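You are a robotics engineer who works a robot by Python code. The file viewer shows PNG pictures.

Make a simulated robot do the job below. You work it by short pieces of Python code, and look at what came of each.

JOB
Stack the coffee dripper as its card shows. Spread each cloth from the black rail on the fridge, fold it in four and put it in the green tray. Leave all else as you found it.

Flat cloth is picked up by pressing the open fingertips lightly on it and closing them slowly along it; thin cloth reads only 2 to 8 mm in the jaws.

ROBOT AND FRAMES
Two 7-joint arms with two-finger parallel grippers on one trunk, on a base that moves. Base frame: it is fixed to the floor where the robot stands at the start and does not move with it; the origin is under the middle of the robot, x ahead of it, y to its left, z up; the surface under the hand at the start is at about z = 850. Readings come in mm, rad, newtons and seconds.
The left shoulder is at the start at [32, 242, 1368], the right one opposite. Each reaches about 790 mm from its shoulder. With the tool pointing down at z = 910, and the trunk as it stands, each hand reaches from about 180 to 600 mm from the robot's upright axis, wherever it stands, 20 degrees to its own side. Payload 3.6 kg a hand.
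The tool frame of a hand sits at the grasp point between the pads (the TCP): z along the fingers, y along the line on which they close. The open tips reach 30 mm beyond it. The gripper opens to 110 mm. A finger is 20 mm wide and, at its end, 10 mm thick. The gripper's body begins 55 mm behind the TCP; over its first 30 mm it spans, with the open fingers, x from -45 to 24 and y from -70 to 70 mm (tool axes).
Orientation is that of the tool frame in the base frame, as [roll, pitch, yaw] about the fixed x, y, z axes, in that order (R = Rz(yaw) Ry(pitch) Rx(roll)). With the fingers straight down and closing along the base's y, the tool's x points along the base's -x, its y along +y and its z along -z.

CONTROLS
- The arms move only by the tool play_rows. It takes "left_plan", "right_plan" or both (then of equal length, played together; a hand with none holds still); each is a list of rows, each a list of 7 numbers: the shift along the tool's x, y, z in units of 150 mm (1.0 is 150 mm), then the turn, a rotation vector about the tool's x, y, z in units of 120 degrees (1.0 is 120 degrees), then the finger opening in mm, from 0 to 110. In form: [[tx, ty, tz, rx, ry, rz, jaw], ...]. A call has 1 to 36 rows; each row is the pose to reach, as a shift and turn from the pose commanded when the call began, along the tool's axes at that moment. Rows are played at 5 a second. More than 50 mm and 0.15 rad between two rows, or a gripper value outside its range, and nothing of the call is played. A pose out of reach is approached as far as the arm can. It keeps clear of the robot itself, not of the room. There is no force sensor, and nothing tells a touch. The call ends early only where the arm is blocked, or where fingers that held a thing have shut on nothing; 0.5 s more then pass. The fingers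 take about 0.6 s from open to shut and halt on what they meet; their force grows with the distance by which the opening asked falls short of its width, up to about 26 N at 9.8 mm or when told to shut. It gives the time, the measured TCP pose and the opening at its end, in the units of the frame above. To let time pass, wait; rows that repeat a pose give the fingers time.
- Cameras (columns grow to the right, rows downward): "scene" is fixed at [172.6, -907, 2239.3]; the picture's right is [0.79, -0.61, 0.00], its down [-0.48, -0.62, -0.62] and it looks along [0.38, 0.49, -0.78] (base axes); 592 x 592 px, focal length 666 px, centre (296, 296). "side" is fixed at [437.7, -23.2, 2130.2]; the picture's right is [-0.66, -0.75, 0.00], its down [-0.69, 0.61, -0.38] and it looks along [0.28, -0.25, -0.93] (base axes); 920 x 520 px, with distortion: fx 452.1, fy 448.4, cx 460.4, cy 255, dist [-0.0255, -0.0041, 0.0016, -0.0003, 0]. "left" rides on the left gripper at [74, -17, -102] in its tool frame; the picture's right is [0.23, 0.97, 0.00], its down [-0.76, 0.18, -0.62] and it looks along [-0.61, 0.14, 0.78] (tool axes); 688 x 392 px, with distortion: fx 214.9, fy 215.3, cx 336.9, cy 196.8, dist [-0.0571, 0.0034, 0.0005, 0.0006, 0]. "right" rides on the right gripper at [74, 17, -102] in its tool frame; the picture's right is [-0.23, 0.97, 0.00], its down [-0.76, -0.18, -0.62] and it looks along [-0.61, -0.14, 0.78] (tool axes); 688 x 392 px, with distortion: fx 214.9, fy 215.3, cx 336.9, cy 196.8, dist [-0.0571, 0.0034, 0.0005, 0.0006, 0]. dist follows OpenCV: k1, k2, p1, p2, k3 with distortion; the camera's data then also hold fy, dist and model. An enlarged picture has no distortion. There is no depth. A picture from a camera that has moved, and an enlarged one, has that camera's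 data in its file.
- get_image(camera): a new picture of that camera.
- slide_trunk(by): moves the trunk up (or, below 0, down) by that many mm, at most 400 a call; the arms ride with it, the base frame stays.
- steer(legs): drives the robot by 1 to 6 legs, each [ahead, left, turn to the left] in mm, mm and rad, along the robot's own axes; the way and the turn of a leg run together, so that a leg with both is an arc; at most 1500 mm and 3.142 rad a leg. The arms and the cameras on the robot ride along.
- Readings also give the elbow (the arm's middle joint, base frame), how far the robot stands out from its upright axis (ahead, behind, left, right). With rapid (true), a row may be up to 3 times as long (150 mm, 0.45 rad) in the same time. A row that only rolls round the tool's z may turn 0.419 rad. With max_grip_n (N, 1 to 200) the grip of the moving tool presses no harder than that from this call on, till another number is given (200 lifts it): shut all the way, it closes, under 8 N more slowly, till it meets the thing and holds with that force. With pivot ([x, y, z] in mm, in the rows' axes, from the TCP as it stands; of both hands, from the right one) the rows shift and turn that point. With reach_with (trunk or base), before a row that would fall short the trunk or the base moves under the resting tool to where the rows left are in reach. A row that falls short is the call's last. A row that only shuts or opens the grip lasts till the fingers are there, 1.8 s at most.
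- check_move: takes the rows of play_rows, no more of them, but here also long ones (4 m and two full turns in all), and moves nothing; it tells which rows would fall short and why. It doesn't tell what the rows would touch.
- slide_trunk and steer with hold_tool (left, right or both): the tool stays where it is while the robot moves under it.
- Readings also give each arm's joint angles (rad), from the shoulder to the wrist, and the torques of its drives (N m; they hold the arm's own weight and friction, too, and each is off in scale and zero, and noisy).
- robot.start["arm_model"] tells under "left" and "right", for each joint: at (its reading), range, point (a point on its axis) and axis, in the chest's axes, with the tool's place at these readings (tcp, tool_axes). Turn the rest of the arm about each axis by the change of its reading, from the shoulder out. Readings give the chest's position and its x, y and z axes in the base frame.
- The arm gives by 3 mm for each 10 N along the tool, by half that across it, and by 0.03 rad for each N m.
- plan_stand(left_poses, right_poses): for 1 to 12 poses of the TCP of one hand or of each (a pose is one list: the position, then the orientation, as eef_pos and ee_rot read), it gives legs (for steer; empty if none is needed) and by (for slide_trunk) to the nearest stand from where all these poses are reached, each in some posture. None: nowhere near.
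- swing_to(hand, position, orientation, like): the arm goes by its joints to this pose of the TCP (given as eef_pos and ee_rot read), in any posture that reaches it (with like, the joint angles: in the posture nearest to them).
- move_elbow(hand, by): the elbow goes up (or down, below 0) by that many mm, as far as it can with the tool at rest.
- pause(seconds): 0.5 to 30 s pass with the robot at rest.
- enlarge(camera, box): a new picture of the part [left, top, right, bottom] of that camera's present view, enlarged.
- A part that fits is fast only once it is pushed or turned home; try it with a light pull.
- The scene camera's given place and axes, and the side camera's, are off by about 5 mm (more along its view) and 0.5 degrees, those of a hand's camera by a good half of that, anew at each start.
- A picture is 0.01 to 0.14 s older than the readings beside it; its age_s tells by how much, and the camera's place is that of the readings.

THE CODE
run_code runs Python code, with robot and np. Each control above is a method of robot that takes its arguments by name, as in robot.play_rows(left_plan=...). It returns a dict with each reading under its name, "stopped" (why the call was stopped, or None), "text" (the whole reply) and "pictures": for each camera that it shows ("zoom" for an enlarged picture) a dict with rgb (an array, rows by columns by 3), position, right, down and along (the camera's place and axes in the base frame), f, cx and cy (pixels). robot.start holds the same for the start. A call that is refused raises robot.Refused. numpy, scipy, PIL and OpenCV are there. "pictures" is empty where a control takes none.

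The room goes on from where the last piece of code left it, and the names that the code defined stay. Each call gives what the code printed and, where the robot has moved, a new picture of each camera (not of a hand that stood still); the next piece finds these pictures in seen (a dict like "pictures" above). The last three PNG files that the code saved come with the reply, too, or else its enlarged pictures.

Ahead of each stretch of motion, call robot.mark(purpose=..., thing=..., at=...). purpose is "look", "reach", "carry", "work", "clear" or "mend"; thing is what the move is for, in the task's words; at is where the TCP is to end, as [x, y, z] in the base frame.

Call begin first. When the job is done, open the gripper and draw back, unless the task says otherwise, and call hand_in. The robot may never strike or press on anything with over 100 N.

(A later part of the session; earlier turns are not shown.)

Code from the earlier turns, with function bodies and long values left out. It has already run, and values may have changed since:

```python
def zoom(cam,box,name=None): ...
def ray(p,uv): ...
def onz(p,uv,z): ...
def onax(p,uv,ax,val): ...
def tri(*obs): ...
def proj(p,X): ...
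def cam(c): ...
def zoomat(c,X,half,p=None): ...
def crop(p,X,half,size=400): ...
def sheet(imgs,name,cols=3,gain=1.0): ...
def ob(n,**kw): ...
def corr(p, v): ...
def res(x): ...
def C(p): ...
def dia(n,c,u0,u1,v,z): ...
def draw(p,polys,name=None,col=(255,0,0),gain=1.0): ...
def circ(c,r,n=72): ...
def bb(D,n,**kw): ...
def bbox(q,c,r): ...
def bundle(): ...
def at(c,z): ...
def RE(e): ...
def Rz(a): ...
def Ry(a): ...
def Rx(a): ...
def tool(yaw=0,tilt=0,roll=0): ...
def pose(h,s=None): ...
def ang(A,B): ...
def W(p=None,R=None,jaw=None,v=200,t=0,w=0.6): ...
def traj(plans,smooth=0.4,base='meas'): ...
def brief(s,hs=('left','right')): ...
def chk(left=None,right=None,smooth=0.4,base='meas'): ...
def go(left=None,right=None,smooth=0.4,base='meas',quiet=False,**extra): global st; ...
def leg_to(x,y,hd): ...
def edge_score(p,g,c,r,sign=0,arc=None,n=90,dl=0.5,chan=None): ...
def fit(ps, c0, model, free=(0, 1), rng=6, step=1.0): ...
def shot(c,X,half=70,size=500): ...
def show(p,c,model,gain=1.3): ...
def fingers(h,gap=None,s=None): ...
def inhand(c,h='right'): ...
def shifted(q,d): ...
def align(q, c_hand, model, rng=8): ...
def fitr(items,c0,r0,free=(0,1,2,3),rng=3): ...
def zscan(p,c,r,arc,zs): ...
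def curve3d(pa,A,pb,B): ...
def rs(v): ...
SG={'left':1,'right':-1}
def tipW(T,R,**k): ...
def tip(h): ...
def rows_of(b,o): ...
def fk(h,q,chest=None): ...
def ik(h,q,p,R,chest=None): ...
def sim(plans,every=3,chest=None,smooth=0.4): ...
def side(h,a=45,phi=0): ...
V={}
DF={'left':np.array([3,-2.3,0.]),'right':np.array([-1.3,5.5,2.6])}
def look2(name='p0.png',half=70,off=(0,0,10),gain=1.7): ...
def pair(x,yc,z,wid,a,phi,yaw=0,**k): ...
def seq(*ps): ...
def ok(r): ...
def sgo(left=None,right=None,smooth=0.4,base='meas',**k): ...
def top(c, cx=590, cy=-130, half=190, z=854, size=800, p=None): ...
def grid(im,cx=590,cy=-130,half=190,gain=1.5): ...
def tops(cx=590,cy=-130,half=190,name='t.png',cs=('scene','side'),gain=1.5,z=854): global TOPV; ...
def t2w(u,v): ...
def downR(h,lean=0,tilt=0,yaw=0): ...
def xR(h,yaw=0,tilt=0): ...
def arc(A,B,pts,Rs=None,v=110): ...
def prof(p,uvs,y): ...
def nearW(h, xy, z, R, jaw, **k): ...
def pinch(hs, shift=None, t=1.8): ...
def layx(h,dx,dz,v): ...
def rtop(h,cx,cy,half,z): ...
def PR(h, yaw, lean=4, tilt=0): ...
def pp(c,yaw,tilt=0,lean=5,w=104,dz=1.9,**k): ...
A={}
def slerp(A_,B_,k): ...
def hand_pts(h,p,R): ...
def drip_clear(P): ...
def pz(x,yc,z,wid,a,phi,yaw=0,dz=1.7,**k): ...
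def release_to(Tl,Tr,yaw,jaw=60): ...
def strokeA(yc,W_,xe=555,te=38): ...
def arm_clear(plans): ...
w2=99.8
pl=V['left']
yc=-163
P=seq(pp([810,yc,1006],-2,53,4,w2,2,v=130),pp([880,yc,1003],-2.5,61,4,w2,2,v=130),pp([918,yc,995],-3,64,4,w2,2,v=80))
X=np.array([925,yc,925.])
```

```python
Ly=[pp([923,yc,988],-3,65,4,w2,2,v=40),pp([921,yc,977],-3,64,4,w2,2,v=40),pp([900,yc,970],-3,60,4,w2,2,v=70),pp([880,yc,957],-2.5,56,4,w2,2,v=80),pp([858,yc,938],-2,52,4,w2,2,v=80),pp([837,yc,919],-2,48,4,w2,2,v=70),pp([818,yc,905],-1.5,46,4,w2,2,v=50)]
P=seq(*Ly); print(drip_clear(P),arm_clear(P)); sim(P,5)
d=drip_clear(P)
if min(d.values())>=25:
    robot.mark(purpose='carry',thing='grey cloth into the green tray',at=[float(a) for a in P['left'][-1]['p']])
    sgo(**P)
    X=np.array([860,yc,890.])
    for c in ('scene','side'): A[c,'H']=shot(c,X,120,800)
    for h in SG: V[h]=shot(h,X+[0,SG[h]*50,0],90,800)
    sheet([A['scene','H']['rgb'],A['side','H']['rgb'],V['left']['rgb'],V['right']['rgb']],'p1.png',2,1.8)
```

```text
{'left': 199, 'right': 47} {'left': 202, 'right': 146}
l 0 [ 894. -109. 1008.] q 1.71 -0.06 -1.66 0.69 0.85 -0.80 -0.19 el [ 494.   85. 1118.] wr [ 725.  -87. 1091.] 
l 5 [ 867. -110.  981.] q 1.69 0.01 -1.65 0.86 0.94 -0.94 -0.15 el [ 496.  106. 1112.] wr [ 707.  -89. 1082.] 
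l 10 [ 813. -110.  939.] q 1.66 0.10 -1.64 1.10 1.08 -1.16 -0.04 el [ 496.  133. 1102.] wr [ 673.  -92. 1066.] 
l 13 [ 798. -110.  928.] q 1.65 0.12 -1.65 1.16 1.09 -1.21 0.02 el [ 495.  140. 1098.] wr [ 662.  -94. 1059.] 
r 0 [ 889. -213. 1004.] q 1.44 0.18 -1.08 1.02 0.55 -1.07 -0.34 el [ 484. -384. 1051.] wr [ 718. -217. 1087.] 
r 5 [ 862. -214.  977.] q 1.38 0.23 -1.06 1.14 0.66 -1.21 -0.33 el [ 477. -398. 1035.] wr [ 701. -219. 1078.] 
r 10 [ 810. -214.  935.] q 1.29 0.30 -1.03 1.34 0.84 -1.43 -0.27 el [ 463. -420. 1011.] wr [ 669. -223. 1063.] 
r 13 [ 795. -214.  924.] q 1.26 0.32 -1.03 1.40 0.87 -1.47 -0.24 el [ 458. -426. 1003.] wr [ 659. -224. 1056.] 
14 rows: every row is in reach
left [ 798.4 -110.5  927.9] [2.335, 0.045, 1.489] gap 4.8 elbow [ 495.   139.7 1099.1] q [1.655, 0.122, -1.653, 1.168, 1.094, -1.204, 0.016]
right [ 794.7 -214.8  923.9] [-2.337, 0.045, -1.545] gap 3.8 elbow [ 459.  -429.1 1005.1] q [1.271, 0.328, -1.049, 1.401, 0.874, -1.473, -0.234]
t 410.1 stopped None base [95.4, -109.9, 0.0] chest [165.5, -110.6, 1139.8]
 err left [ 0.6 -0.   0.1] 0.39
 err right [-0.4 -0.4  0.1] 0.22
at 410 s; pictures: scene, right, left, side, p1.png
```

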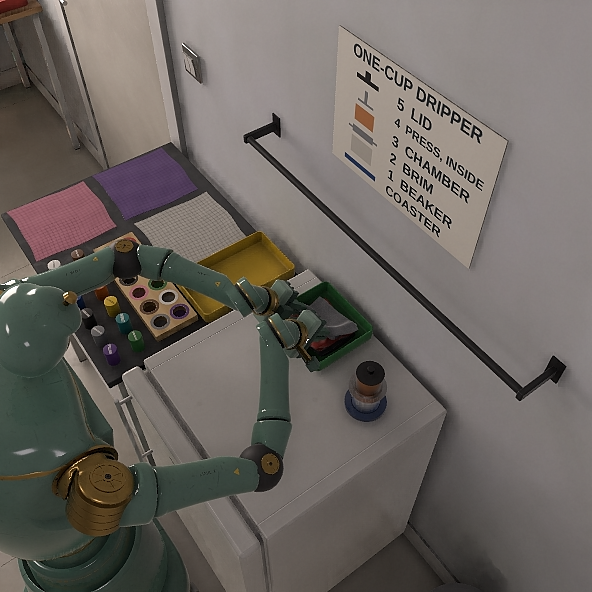

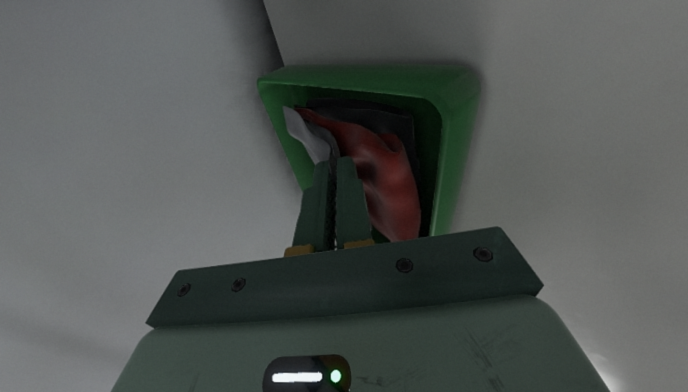

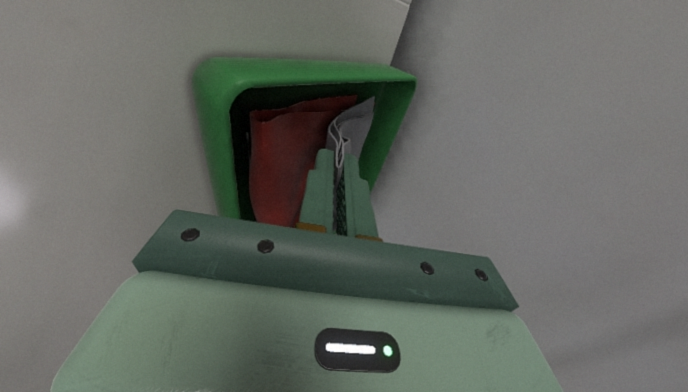

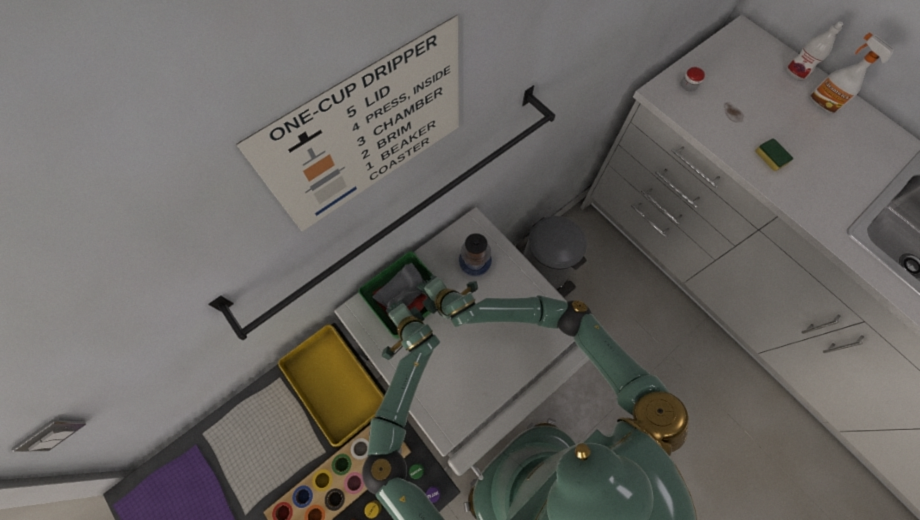

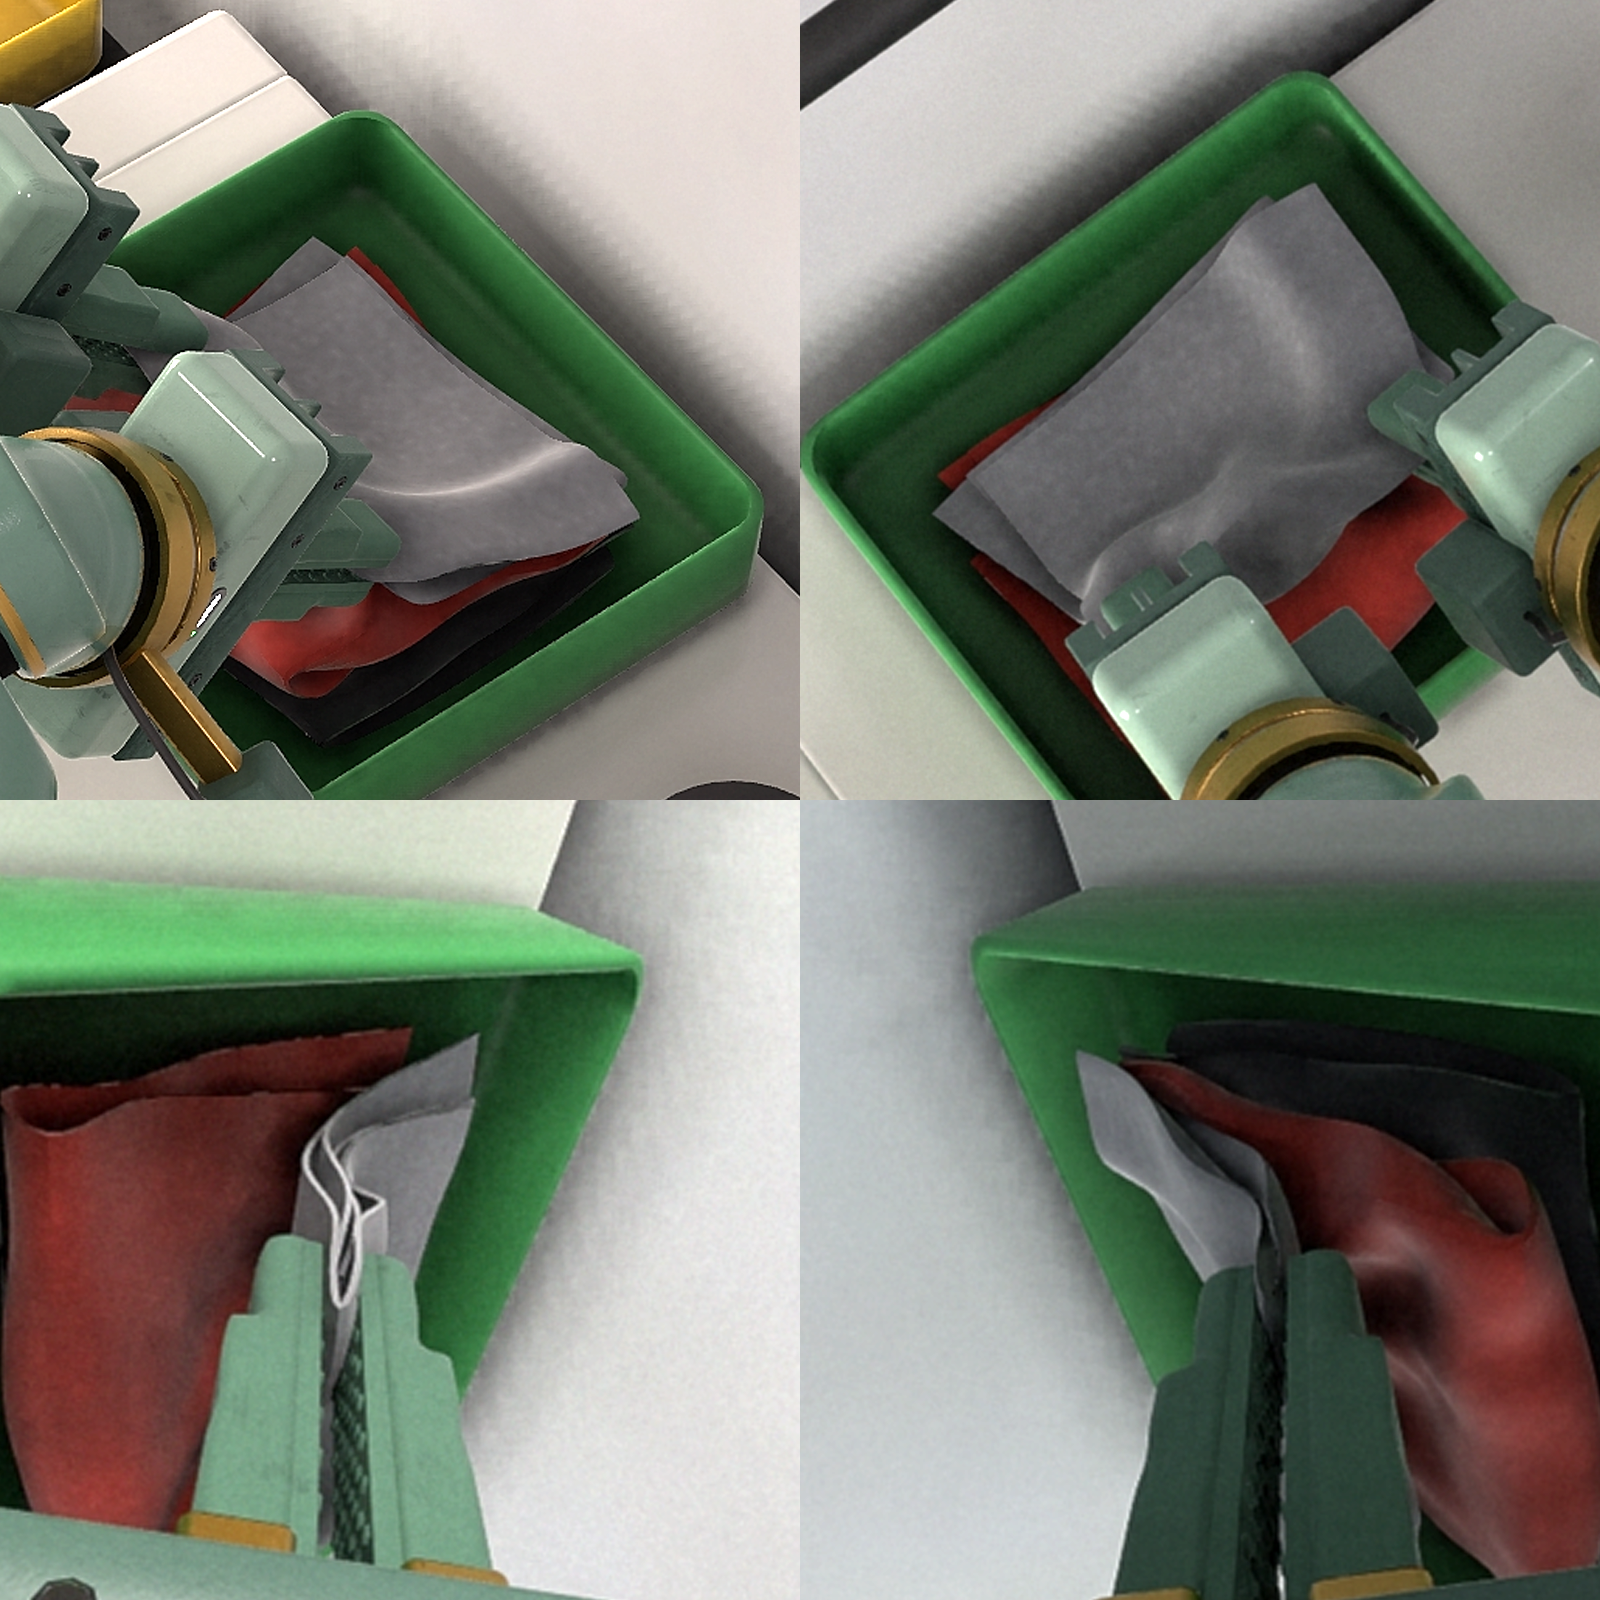

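```python
Rl=[pp([815,yc,907],-1.5,46,4,w2,2,jaw=22,t=0.6),pp([786,yc,928],-1.5,46,4,w2+2,2,v=60),pp([740,yc+5,985],-1.5,42,4,150,2,jaw=40,v=140),pp([660,yc+20,1040],-1.5,36,4,230,2,jaw=60,v=180)]
P=seq(*Rl); d=drip_clear(P); print(d,arm_clear(P))
if min(d.values())>=25:
    robot.mark(purpose='clear',thing='grey cloth',at=[float(a) for a in P['left'][-1]['p']])
    sgo(**P)
    X=np.array([850,yc,885.])
    for c in ('scene','side'): A[c,'H']=shot(c,X,120,800)
    for h in SG: V[h]=shot(h,X,120,800)
    sheet([A['scene','H']['rgb'],A['side','H']['rgb'],V['left']['rgb'],V['right']['rgb']],'p1.png',2,1.8)
```

```text
{'left': 209, 'right': 56} {'left': 202, 'right': 147}
14 rows: every row is in reach
left [ 645.2  -26.3 1066.7] [2.513, 0.056, 1.503] gap 58.3 elbow [ 458.   269.1 1201.3] q [1.991, 0.548, -1.562, 1.946, 1.719, -1.716, 0.339]
right [ 639.2 -259.9 1061.4] [-2.508, 0.059, -1.555] gap 58.6 elbow [ 446.8 -513.  1078.1] q [1.48, 0.616, -0.962, 2.058, 1.756, -2.264, 0.391]
t 418.2 stopped None base [95.4, -109.9, 0.0] chest [165.2, -110.7, 1140.6]
 err left [-0.3 -0.8  0.5] 0.07
 err right [-0.2 -0.3 -0.8] 0.28
at 418 s; pictures: scene, right, left, side, p1.png
```

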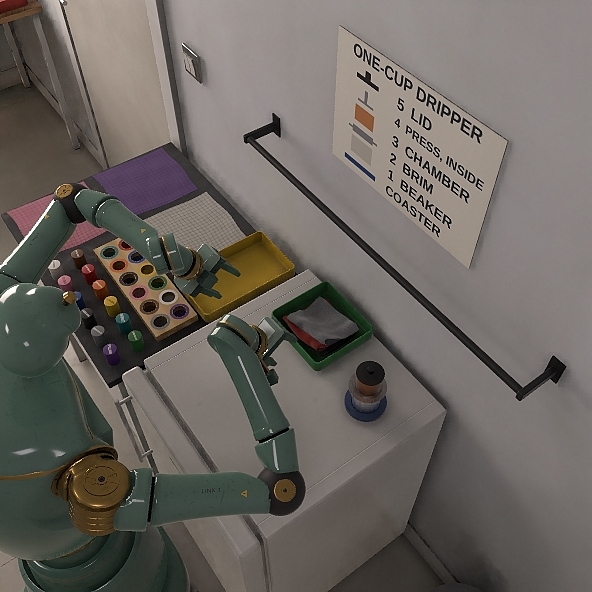

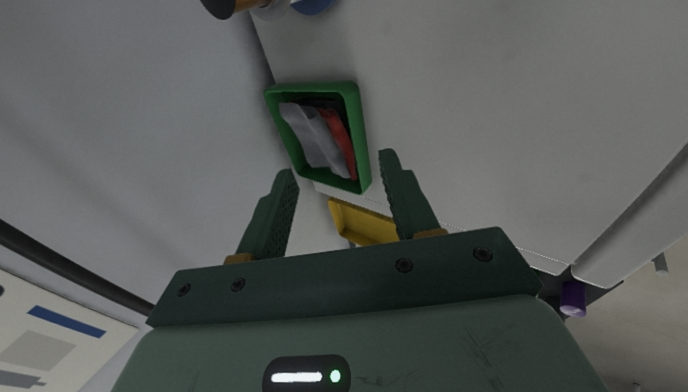

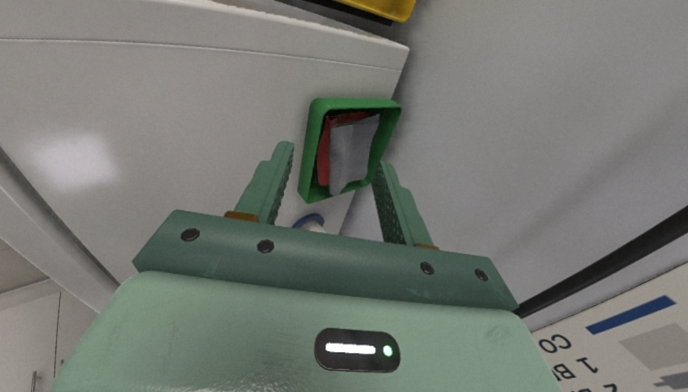

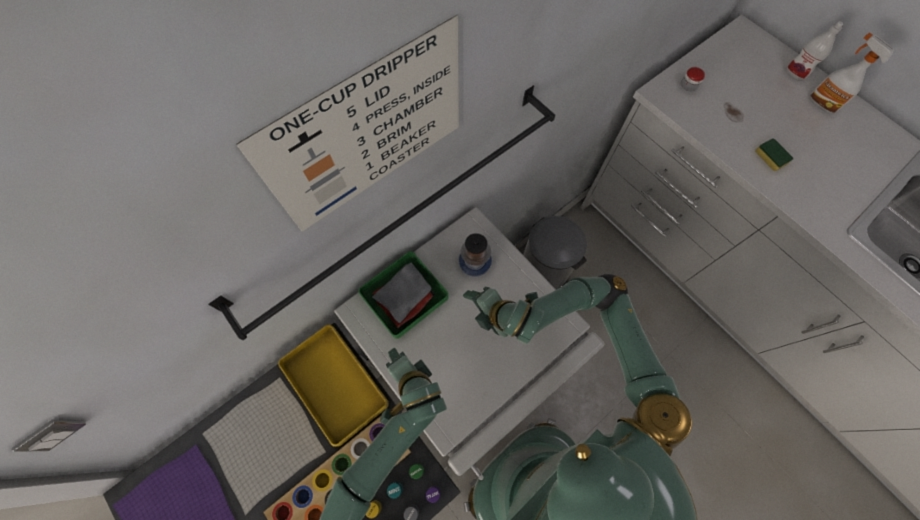

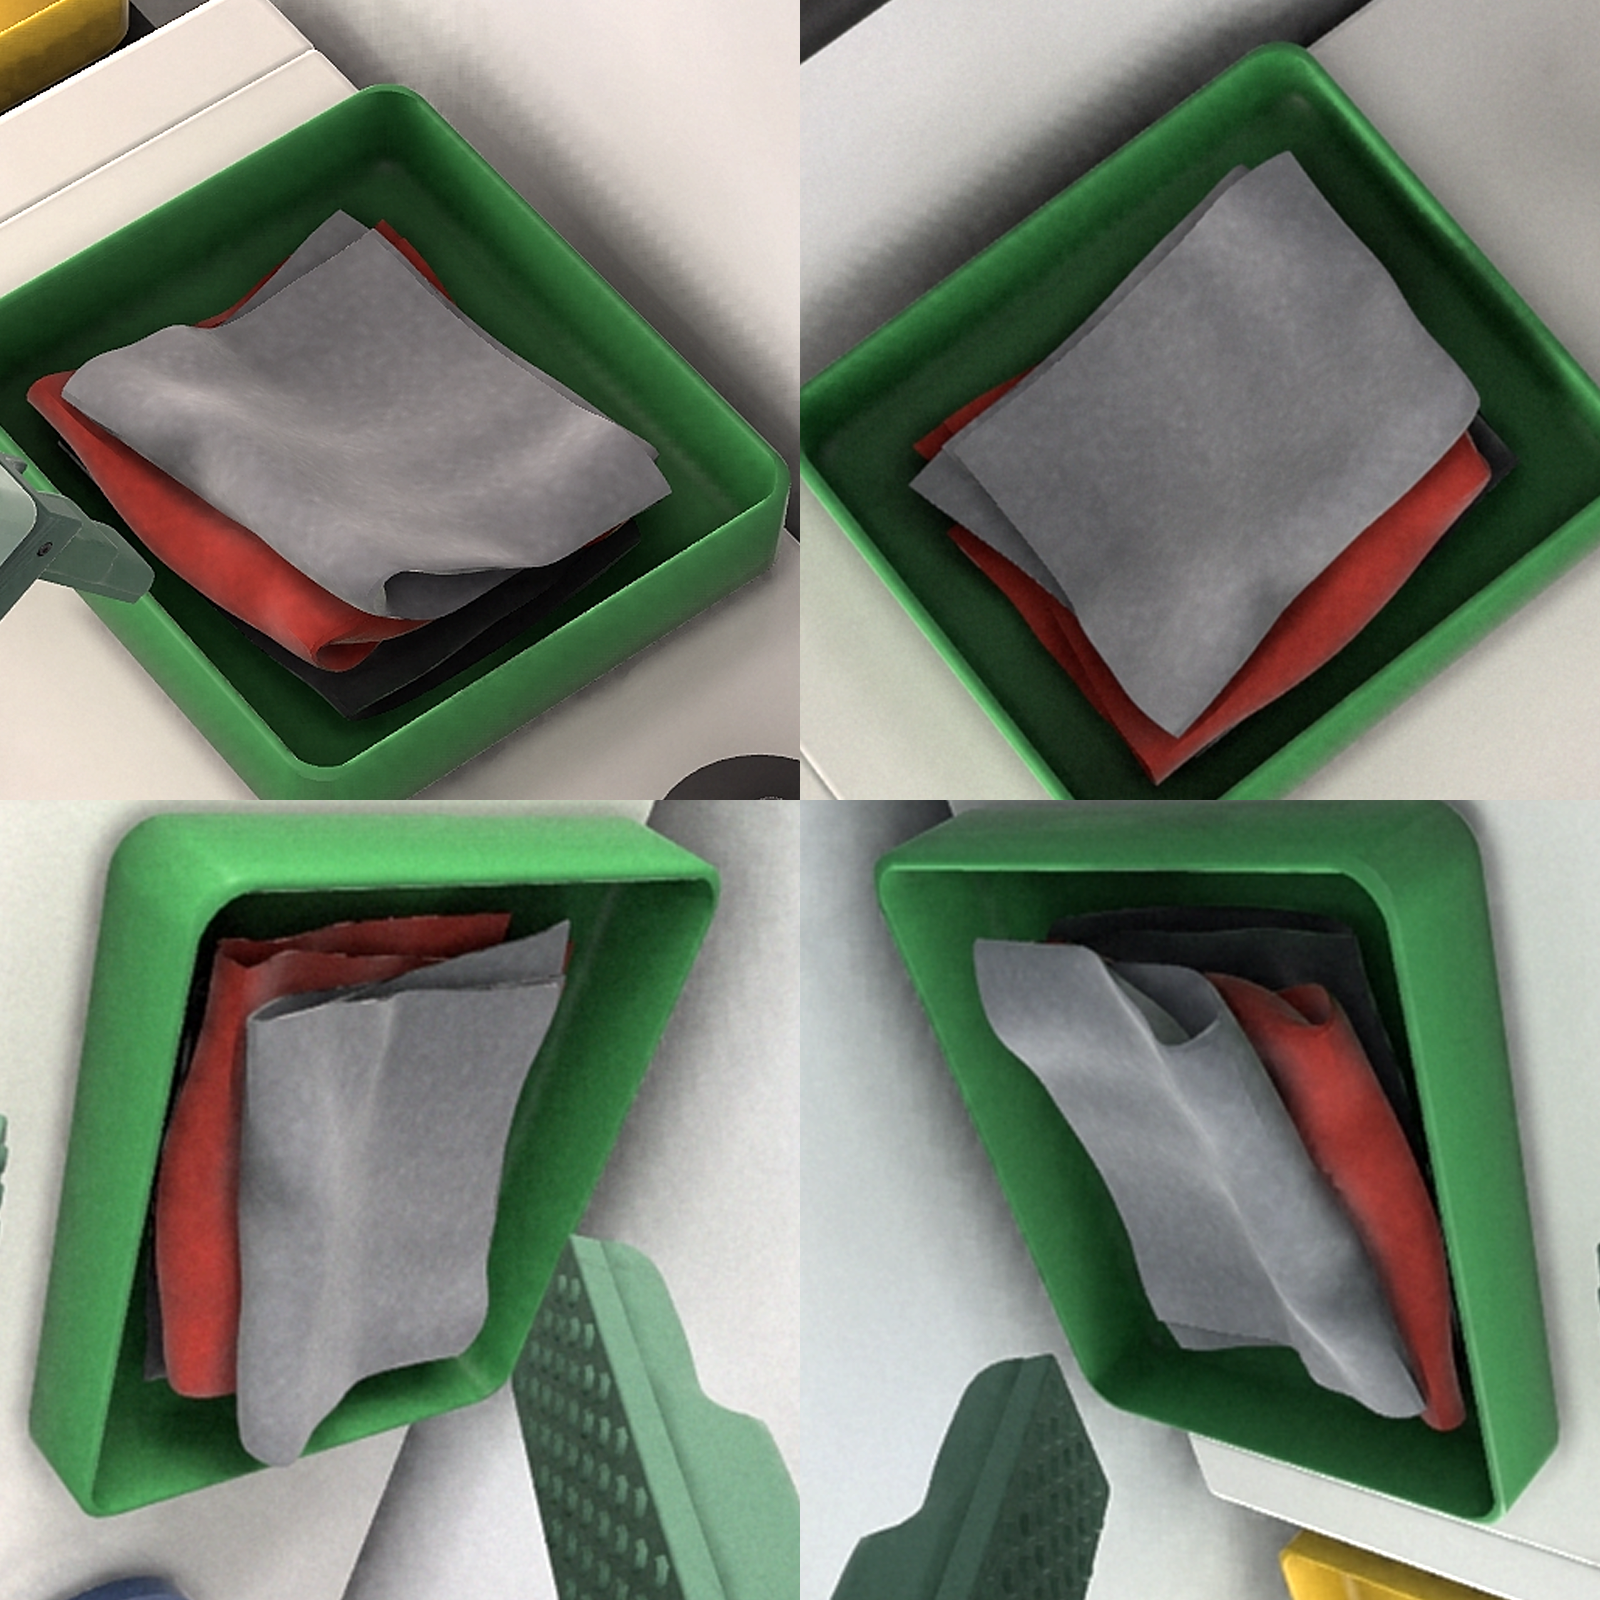

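```python
s0=robot.start['pictures']
a=robot.get_image(camera='scene')['pictures']['scene']['rgb']; b=robot.get_image(camera='side')['pictures']['side']['rgb']
import cv2
up=lambda i,k: cv2.resize(i,None,fx=k,fy=k,interpolation=cv2.INTER_CUBIC)
sheet([up(s0['scene']['rgb'],1.35),up(a,1.35)],'c1.png',2,1.3)
sheet([up(s0['side']['rgb'],1.3),up(b,1.3)],'c2.png',1,1.3)
X=np.array([790,-392,930.])
card=robot.enlarge(camera='scene',box=[320,20,520,280])['pictures']['zoom']['rgb']
card=cv2.resize(card,(int(card.shape[1]*600/card.shape[0]),600))
sheet([shot('scene',X,95,600)['rgb'],shot('side',X,95,600)['rgb'],card],'c3.png',3,1.4)
for nm,u,v in (('grey top corner',(374,229),(160,443)),('grey low corner',(341,210),(111,484)),('grey far-right',(671,491),(488,152)),('grey near-left',(62,392),(374,735)),('grey near-right',(380,600),(678,405))):
    print(nm,tri((A['scene','H'],u),(A['side','H'],v)))
```

```text
grey top corner (array([ 899.7, -105. ,  885.2]), array([0.5, 0.5]))
grey low corner (array([902.7, -86.5, 874.6]), array([0., 0.]))
grey far-right (array([ 904.6, -237.7,  888. ]), array([0.2, 0.2]))
grey near-left (array([785.5, -96.4, 887.1]), array([0.3, 0.3]))
grey near-right (array([ 799.1, -225.3,  909.5]), array([2.1, 2.1]))
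at 418 s; pictures: c1.png, c2.png, c3.png
```

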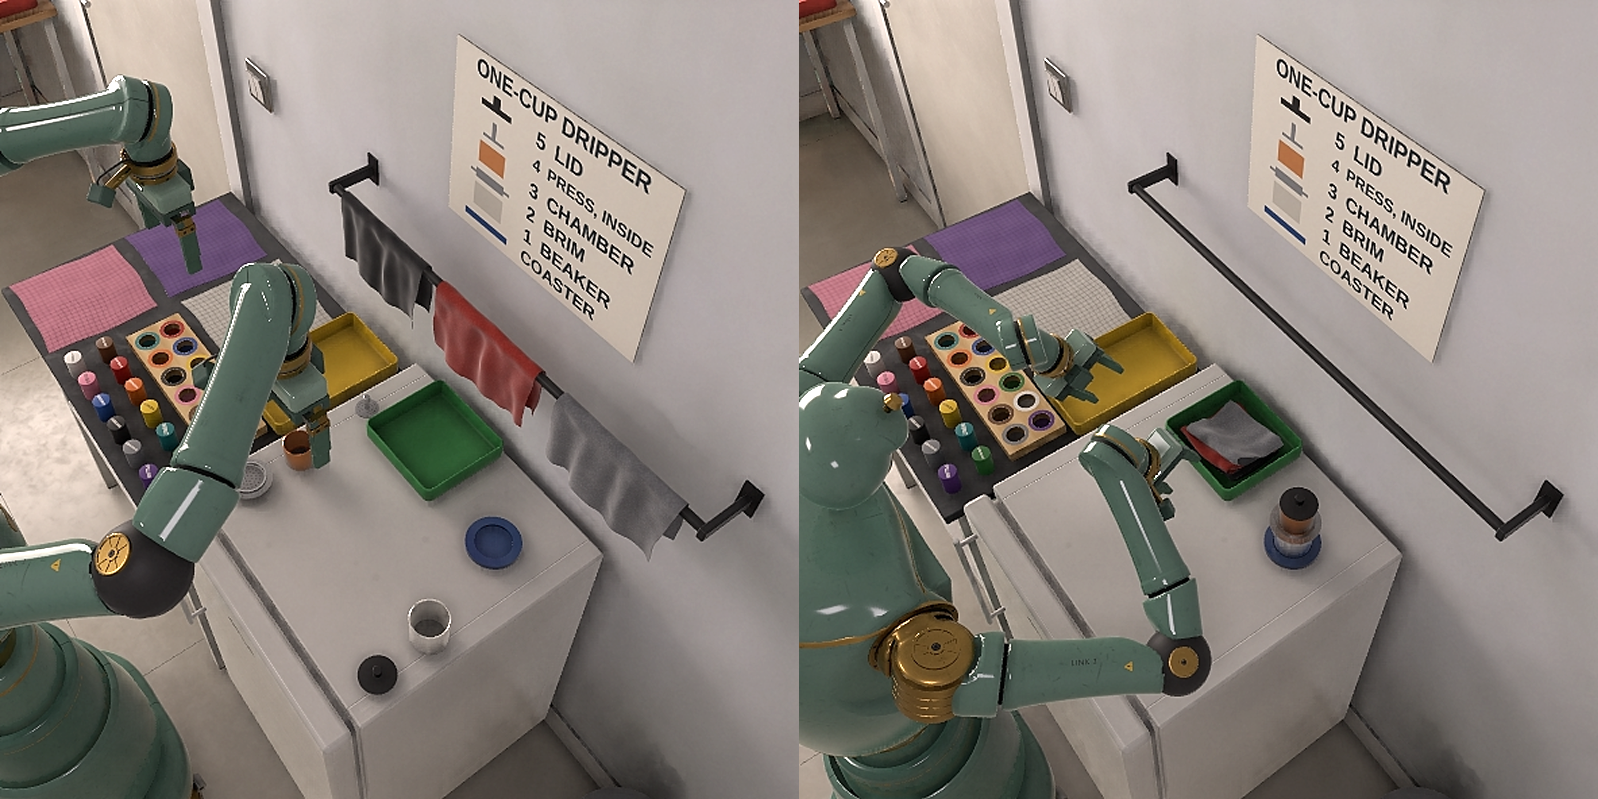

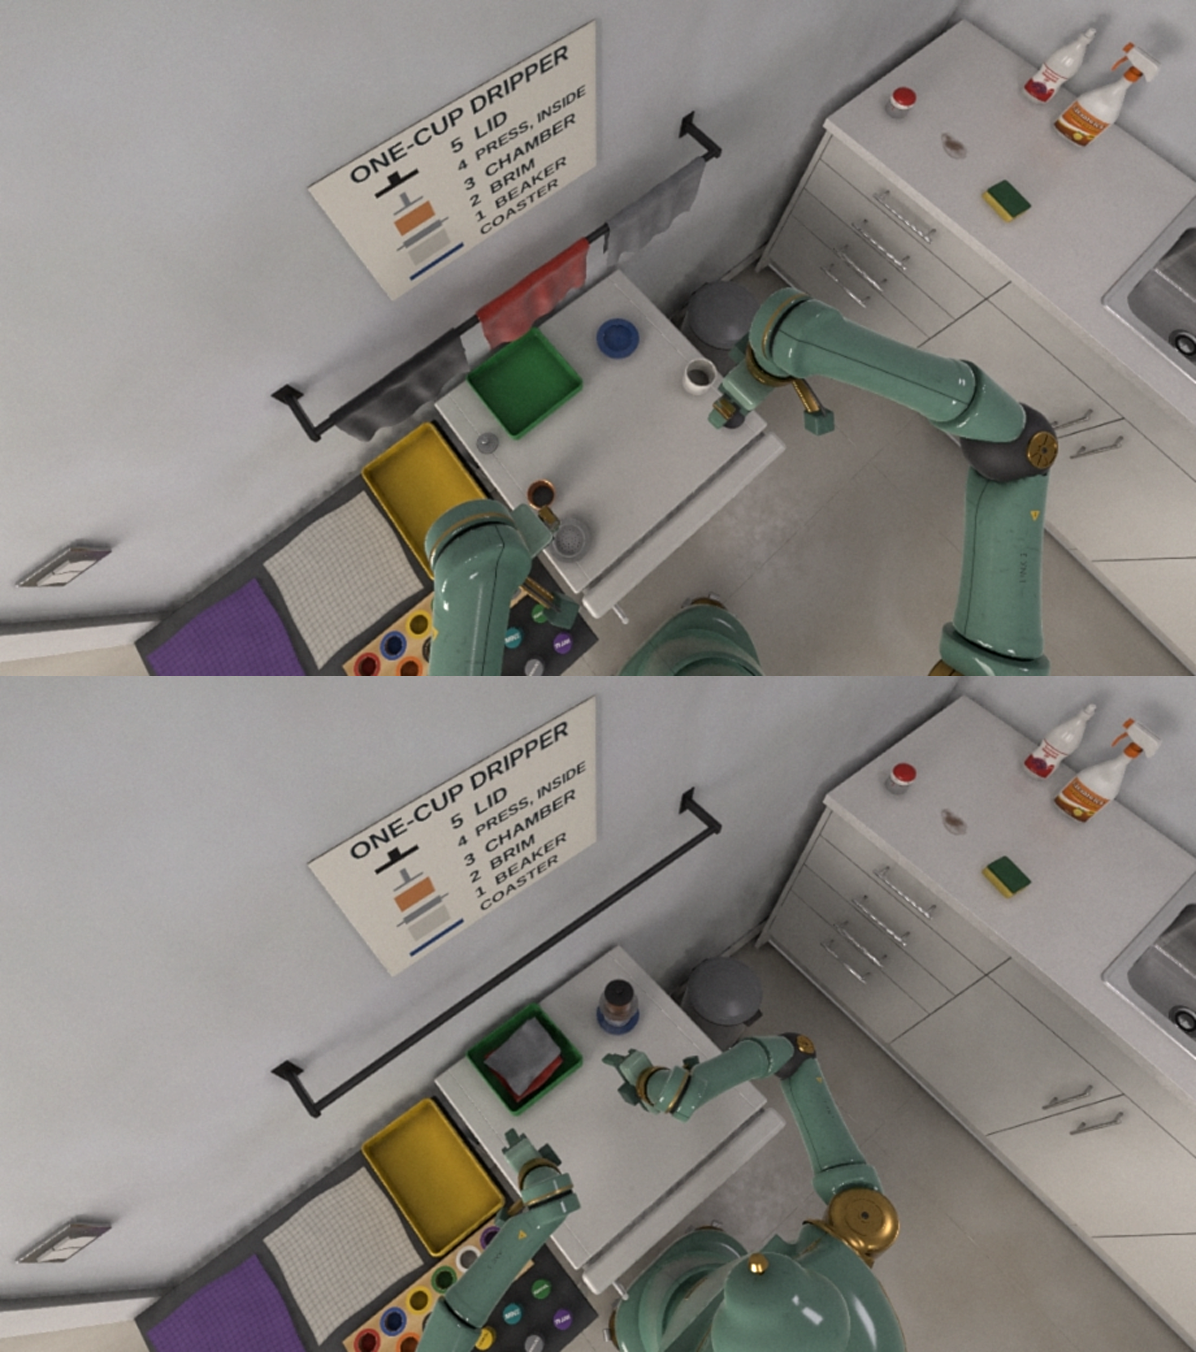

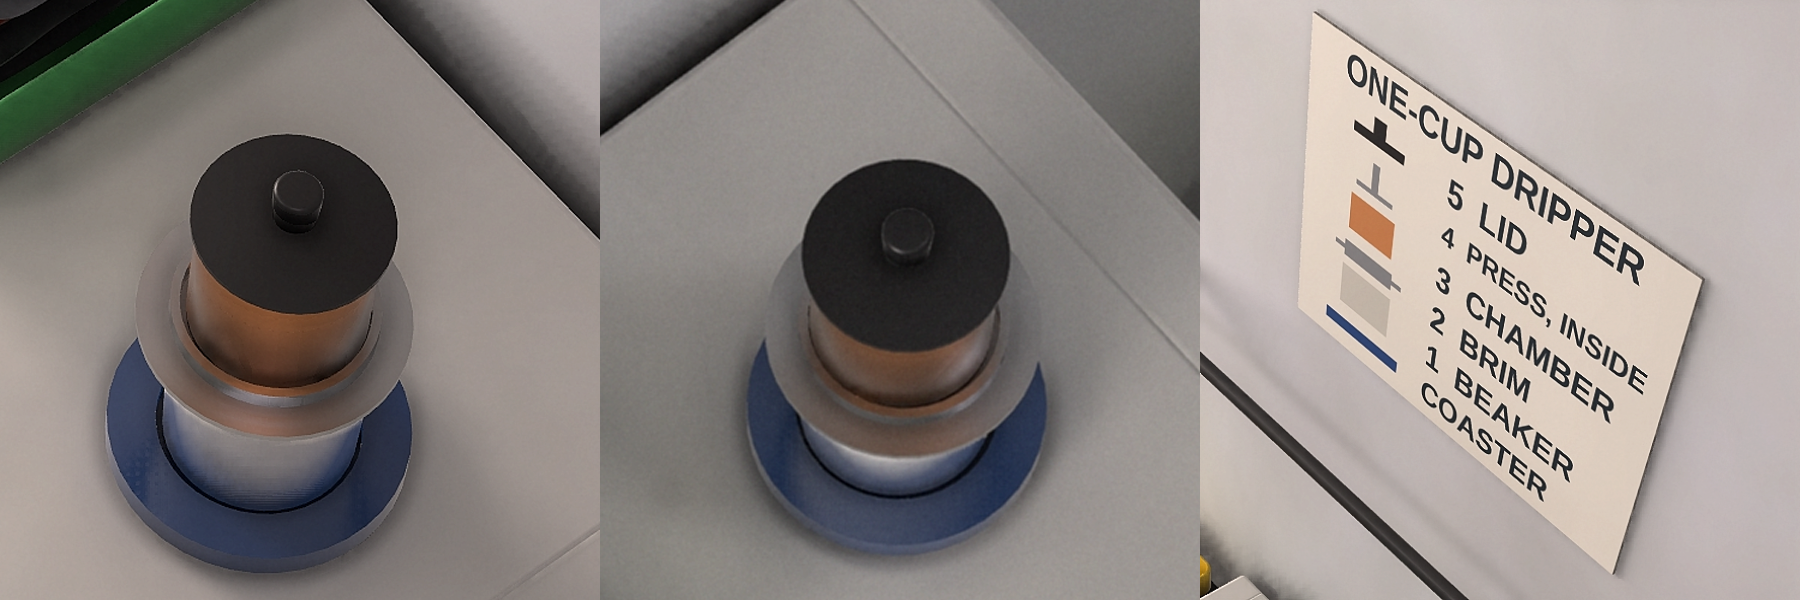

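Request:
hand_in()

```text
Handed in.
```

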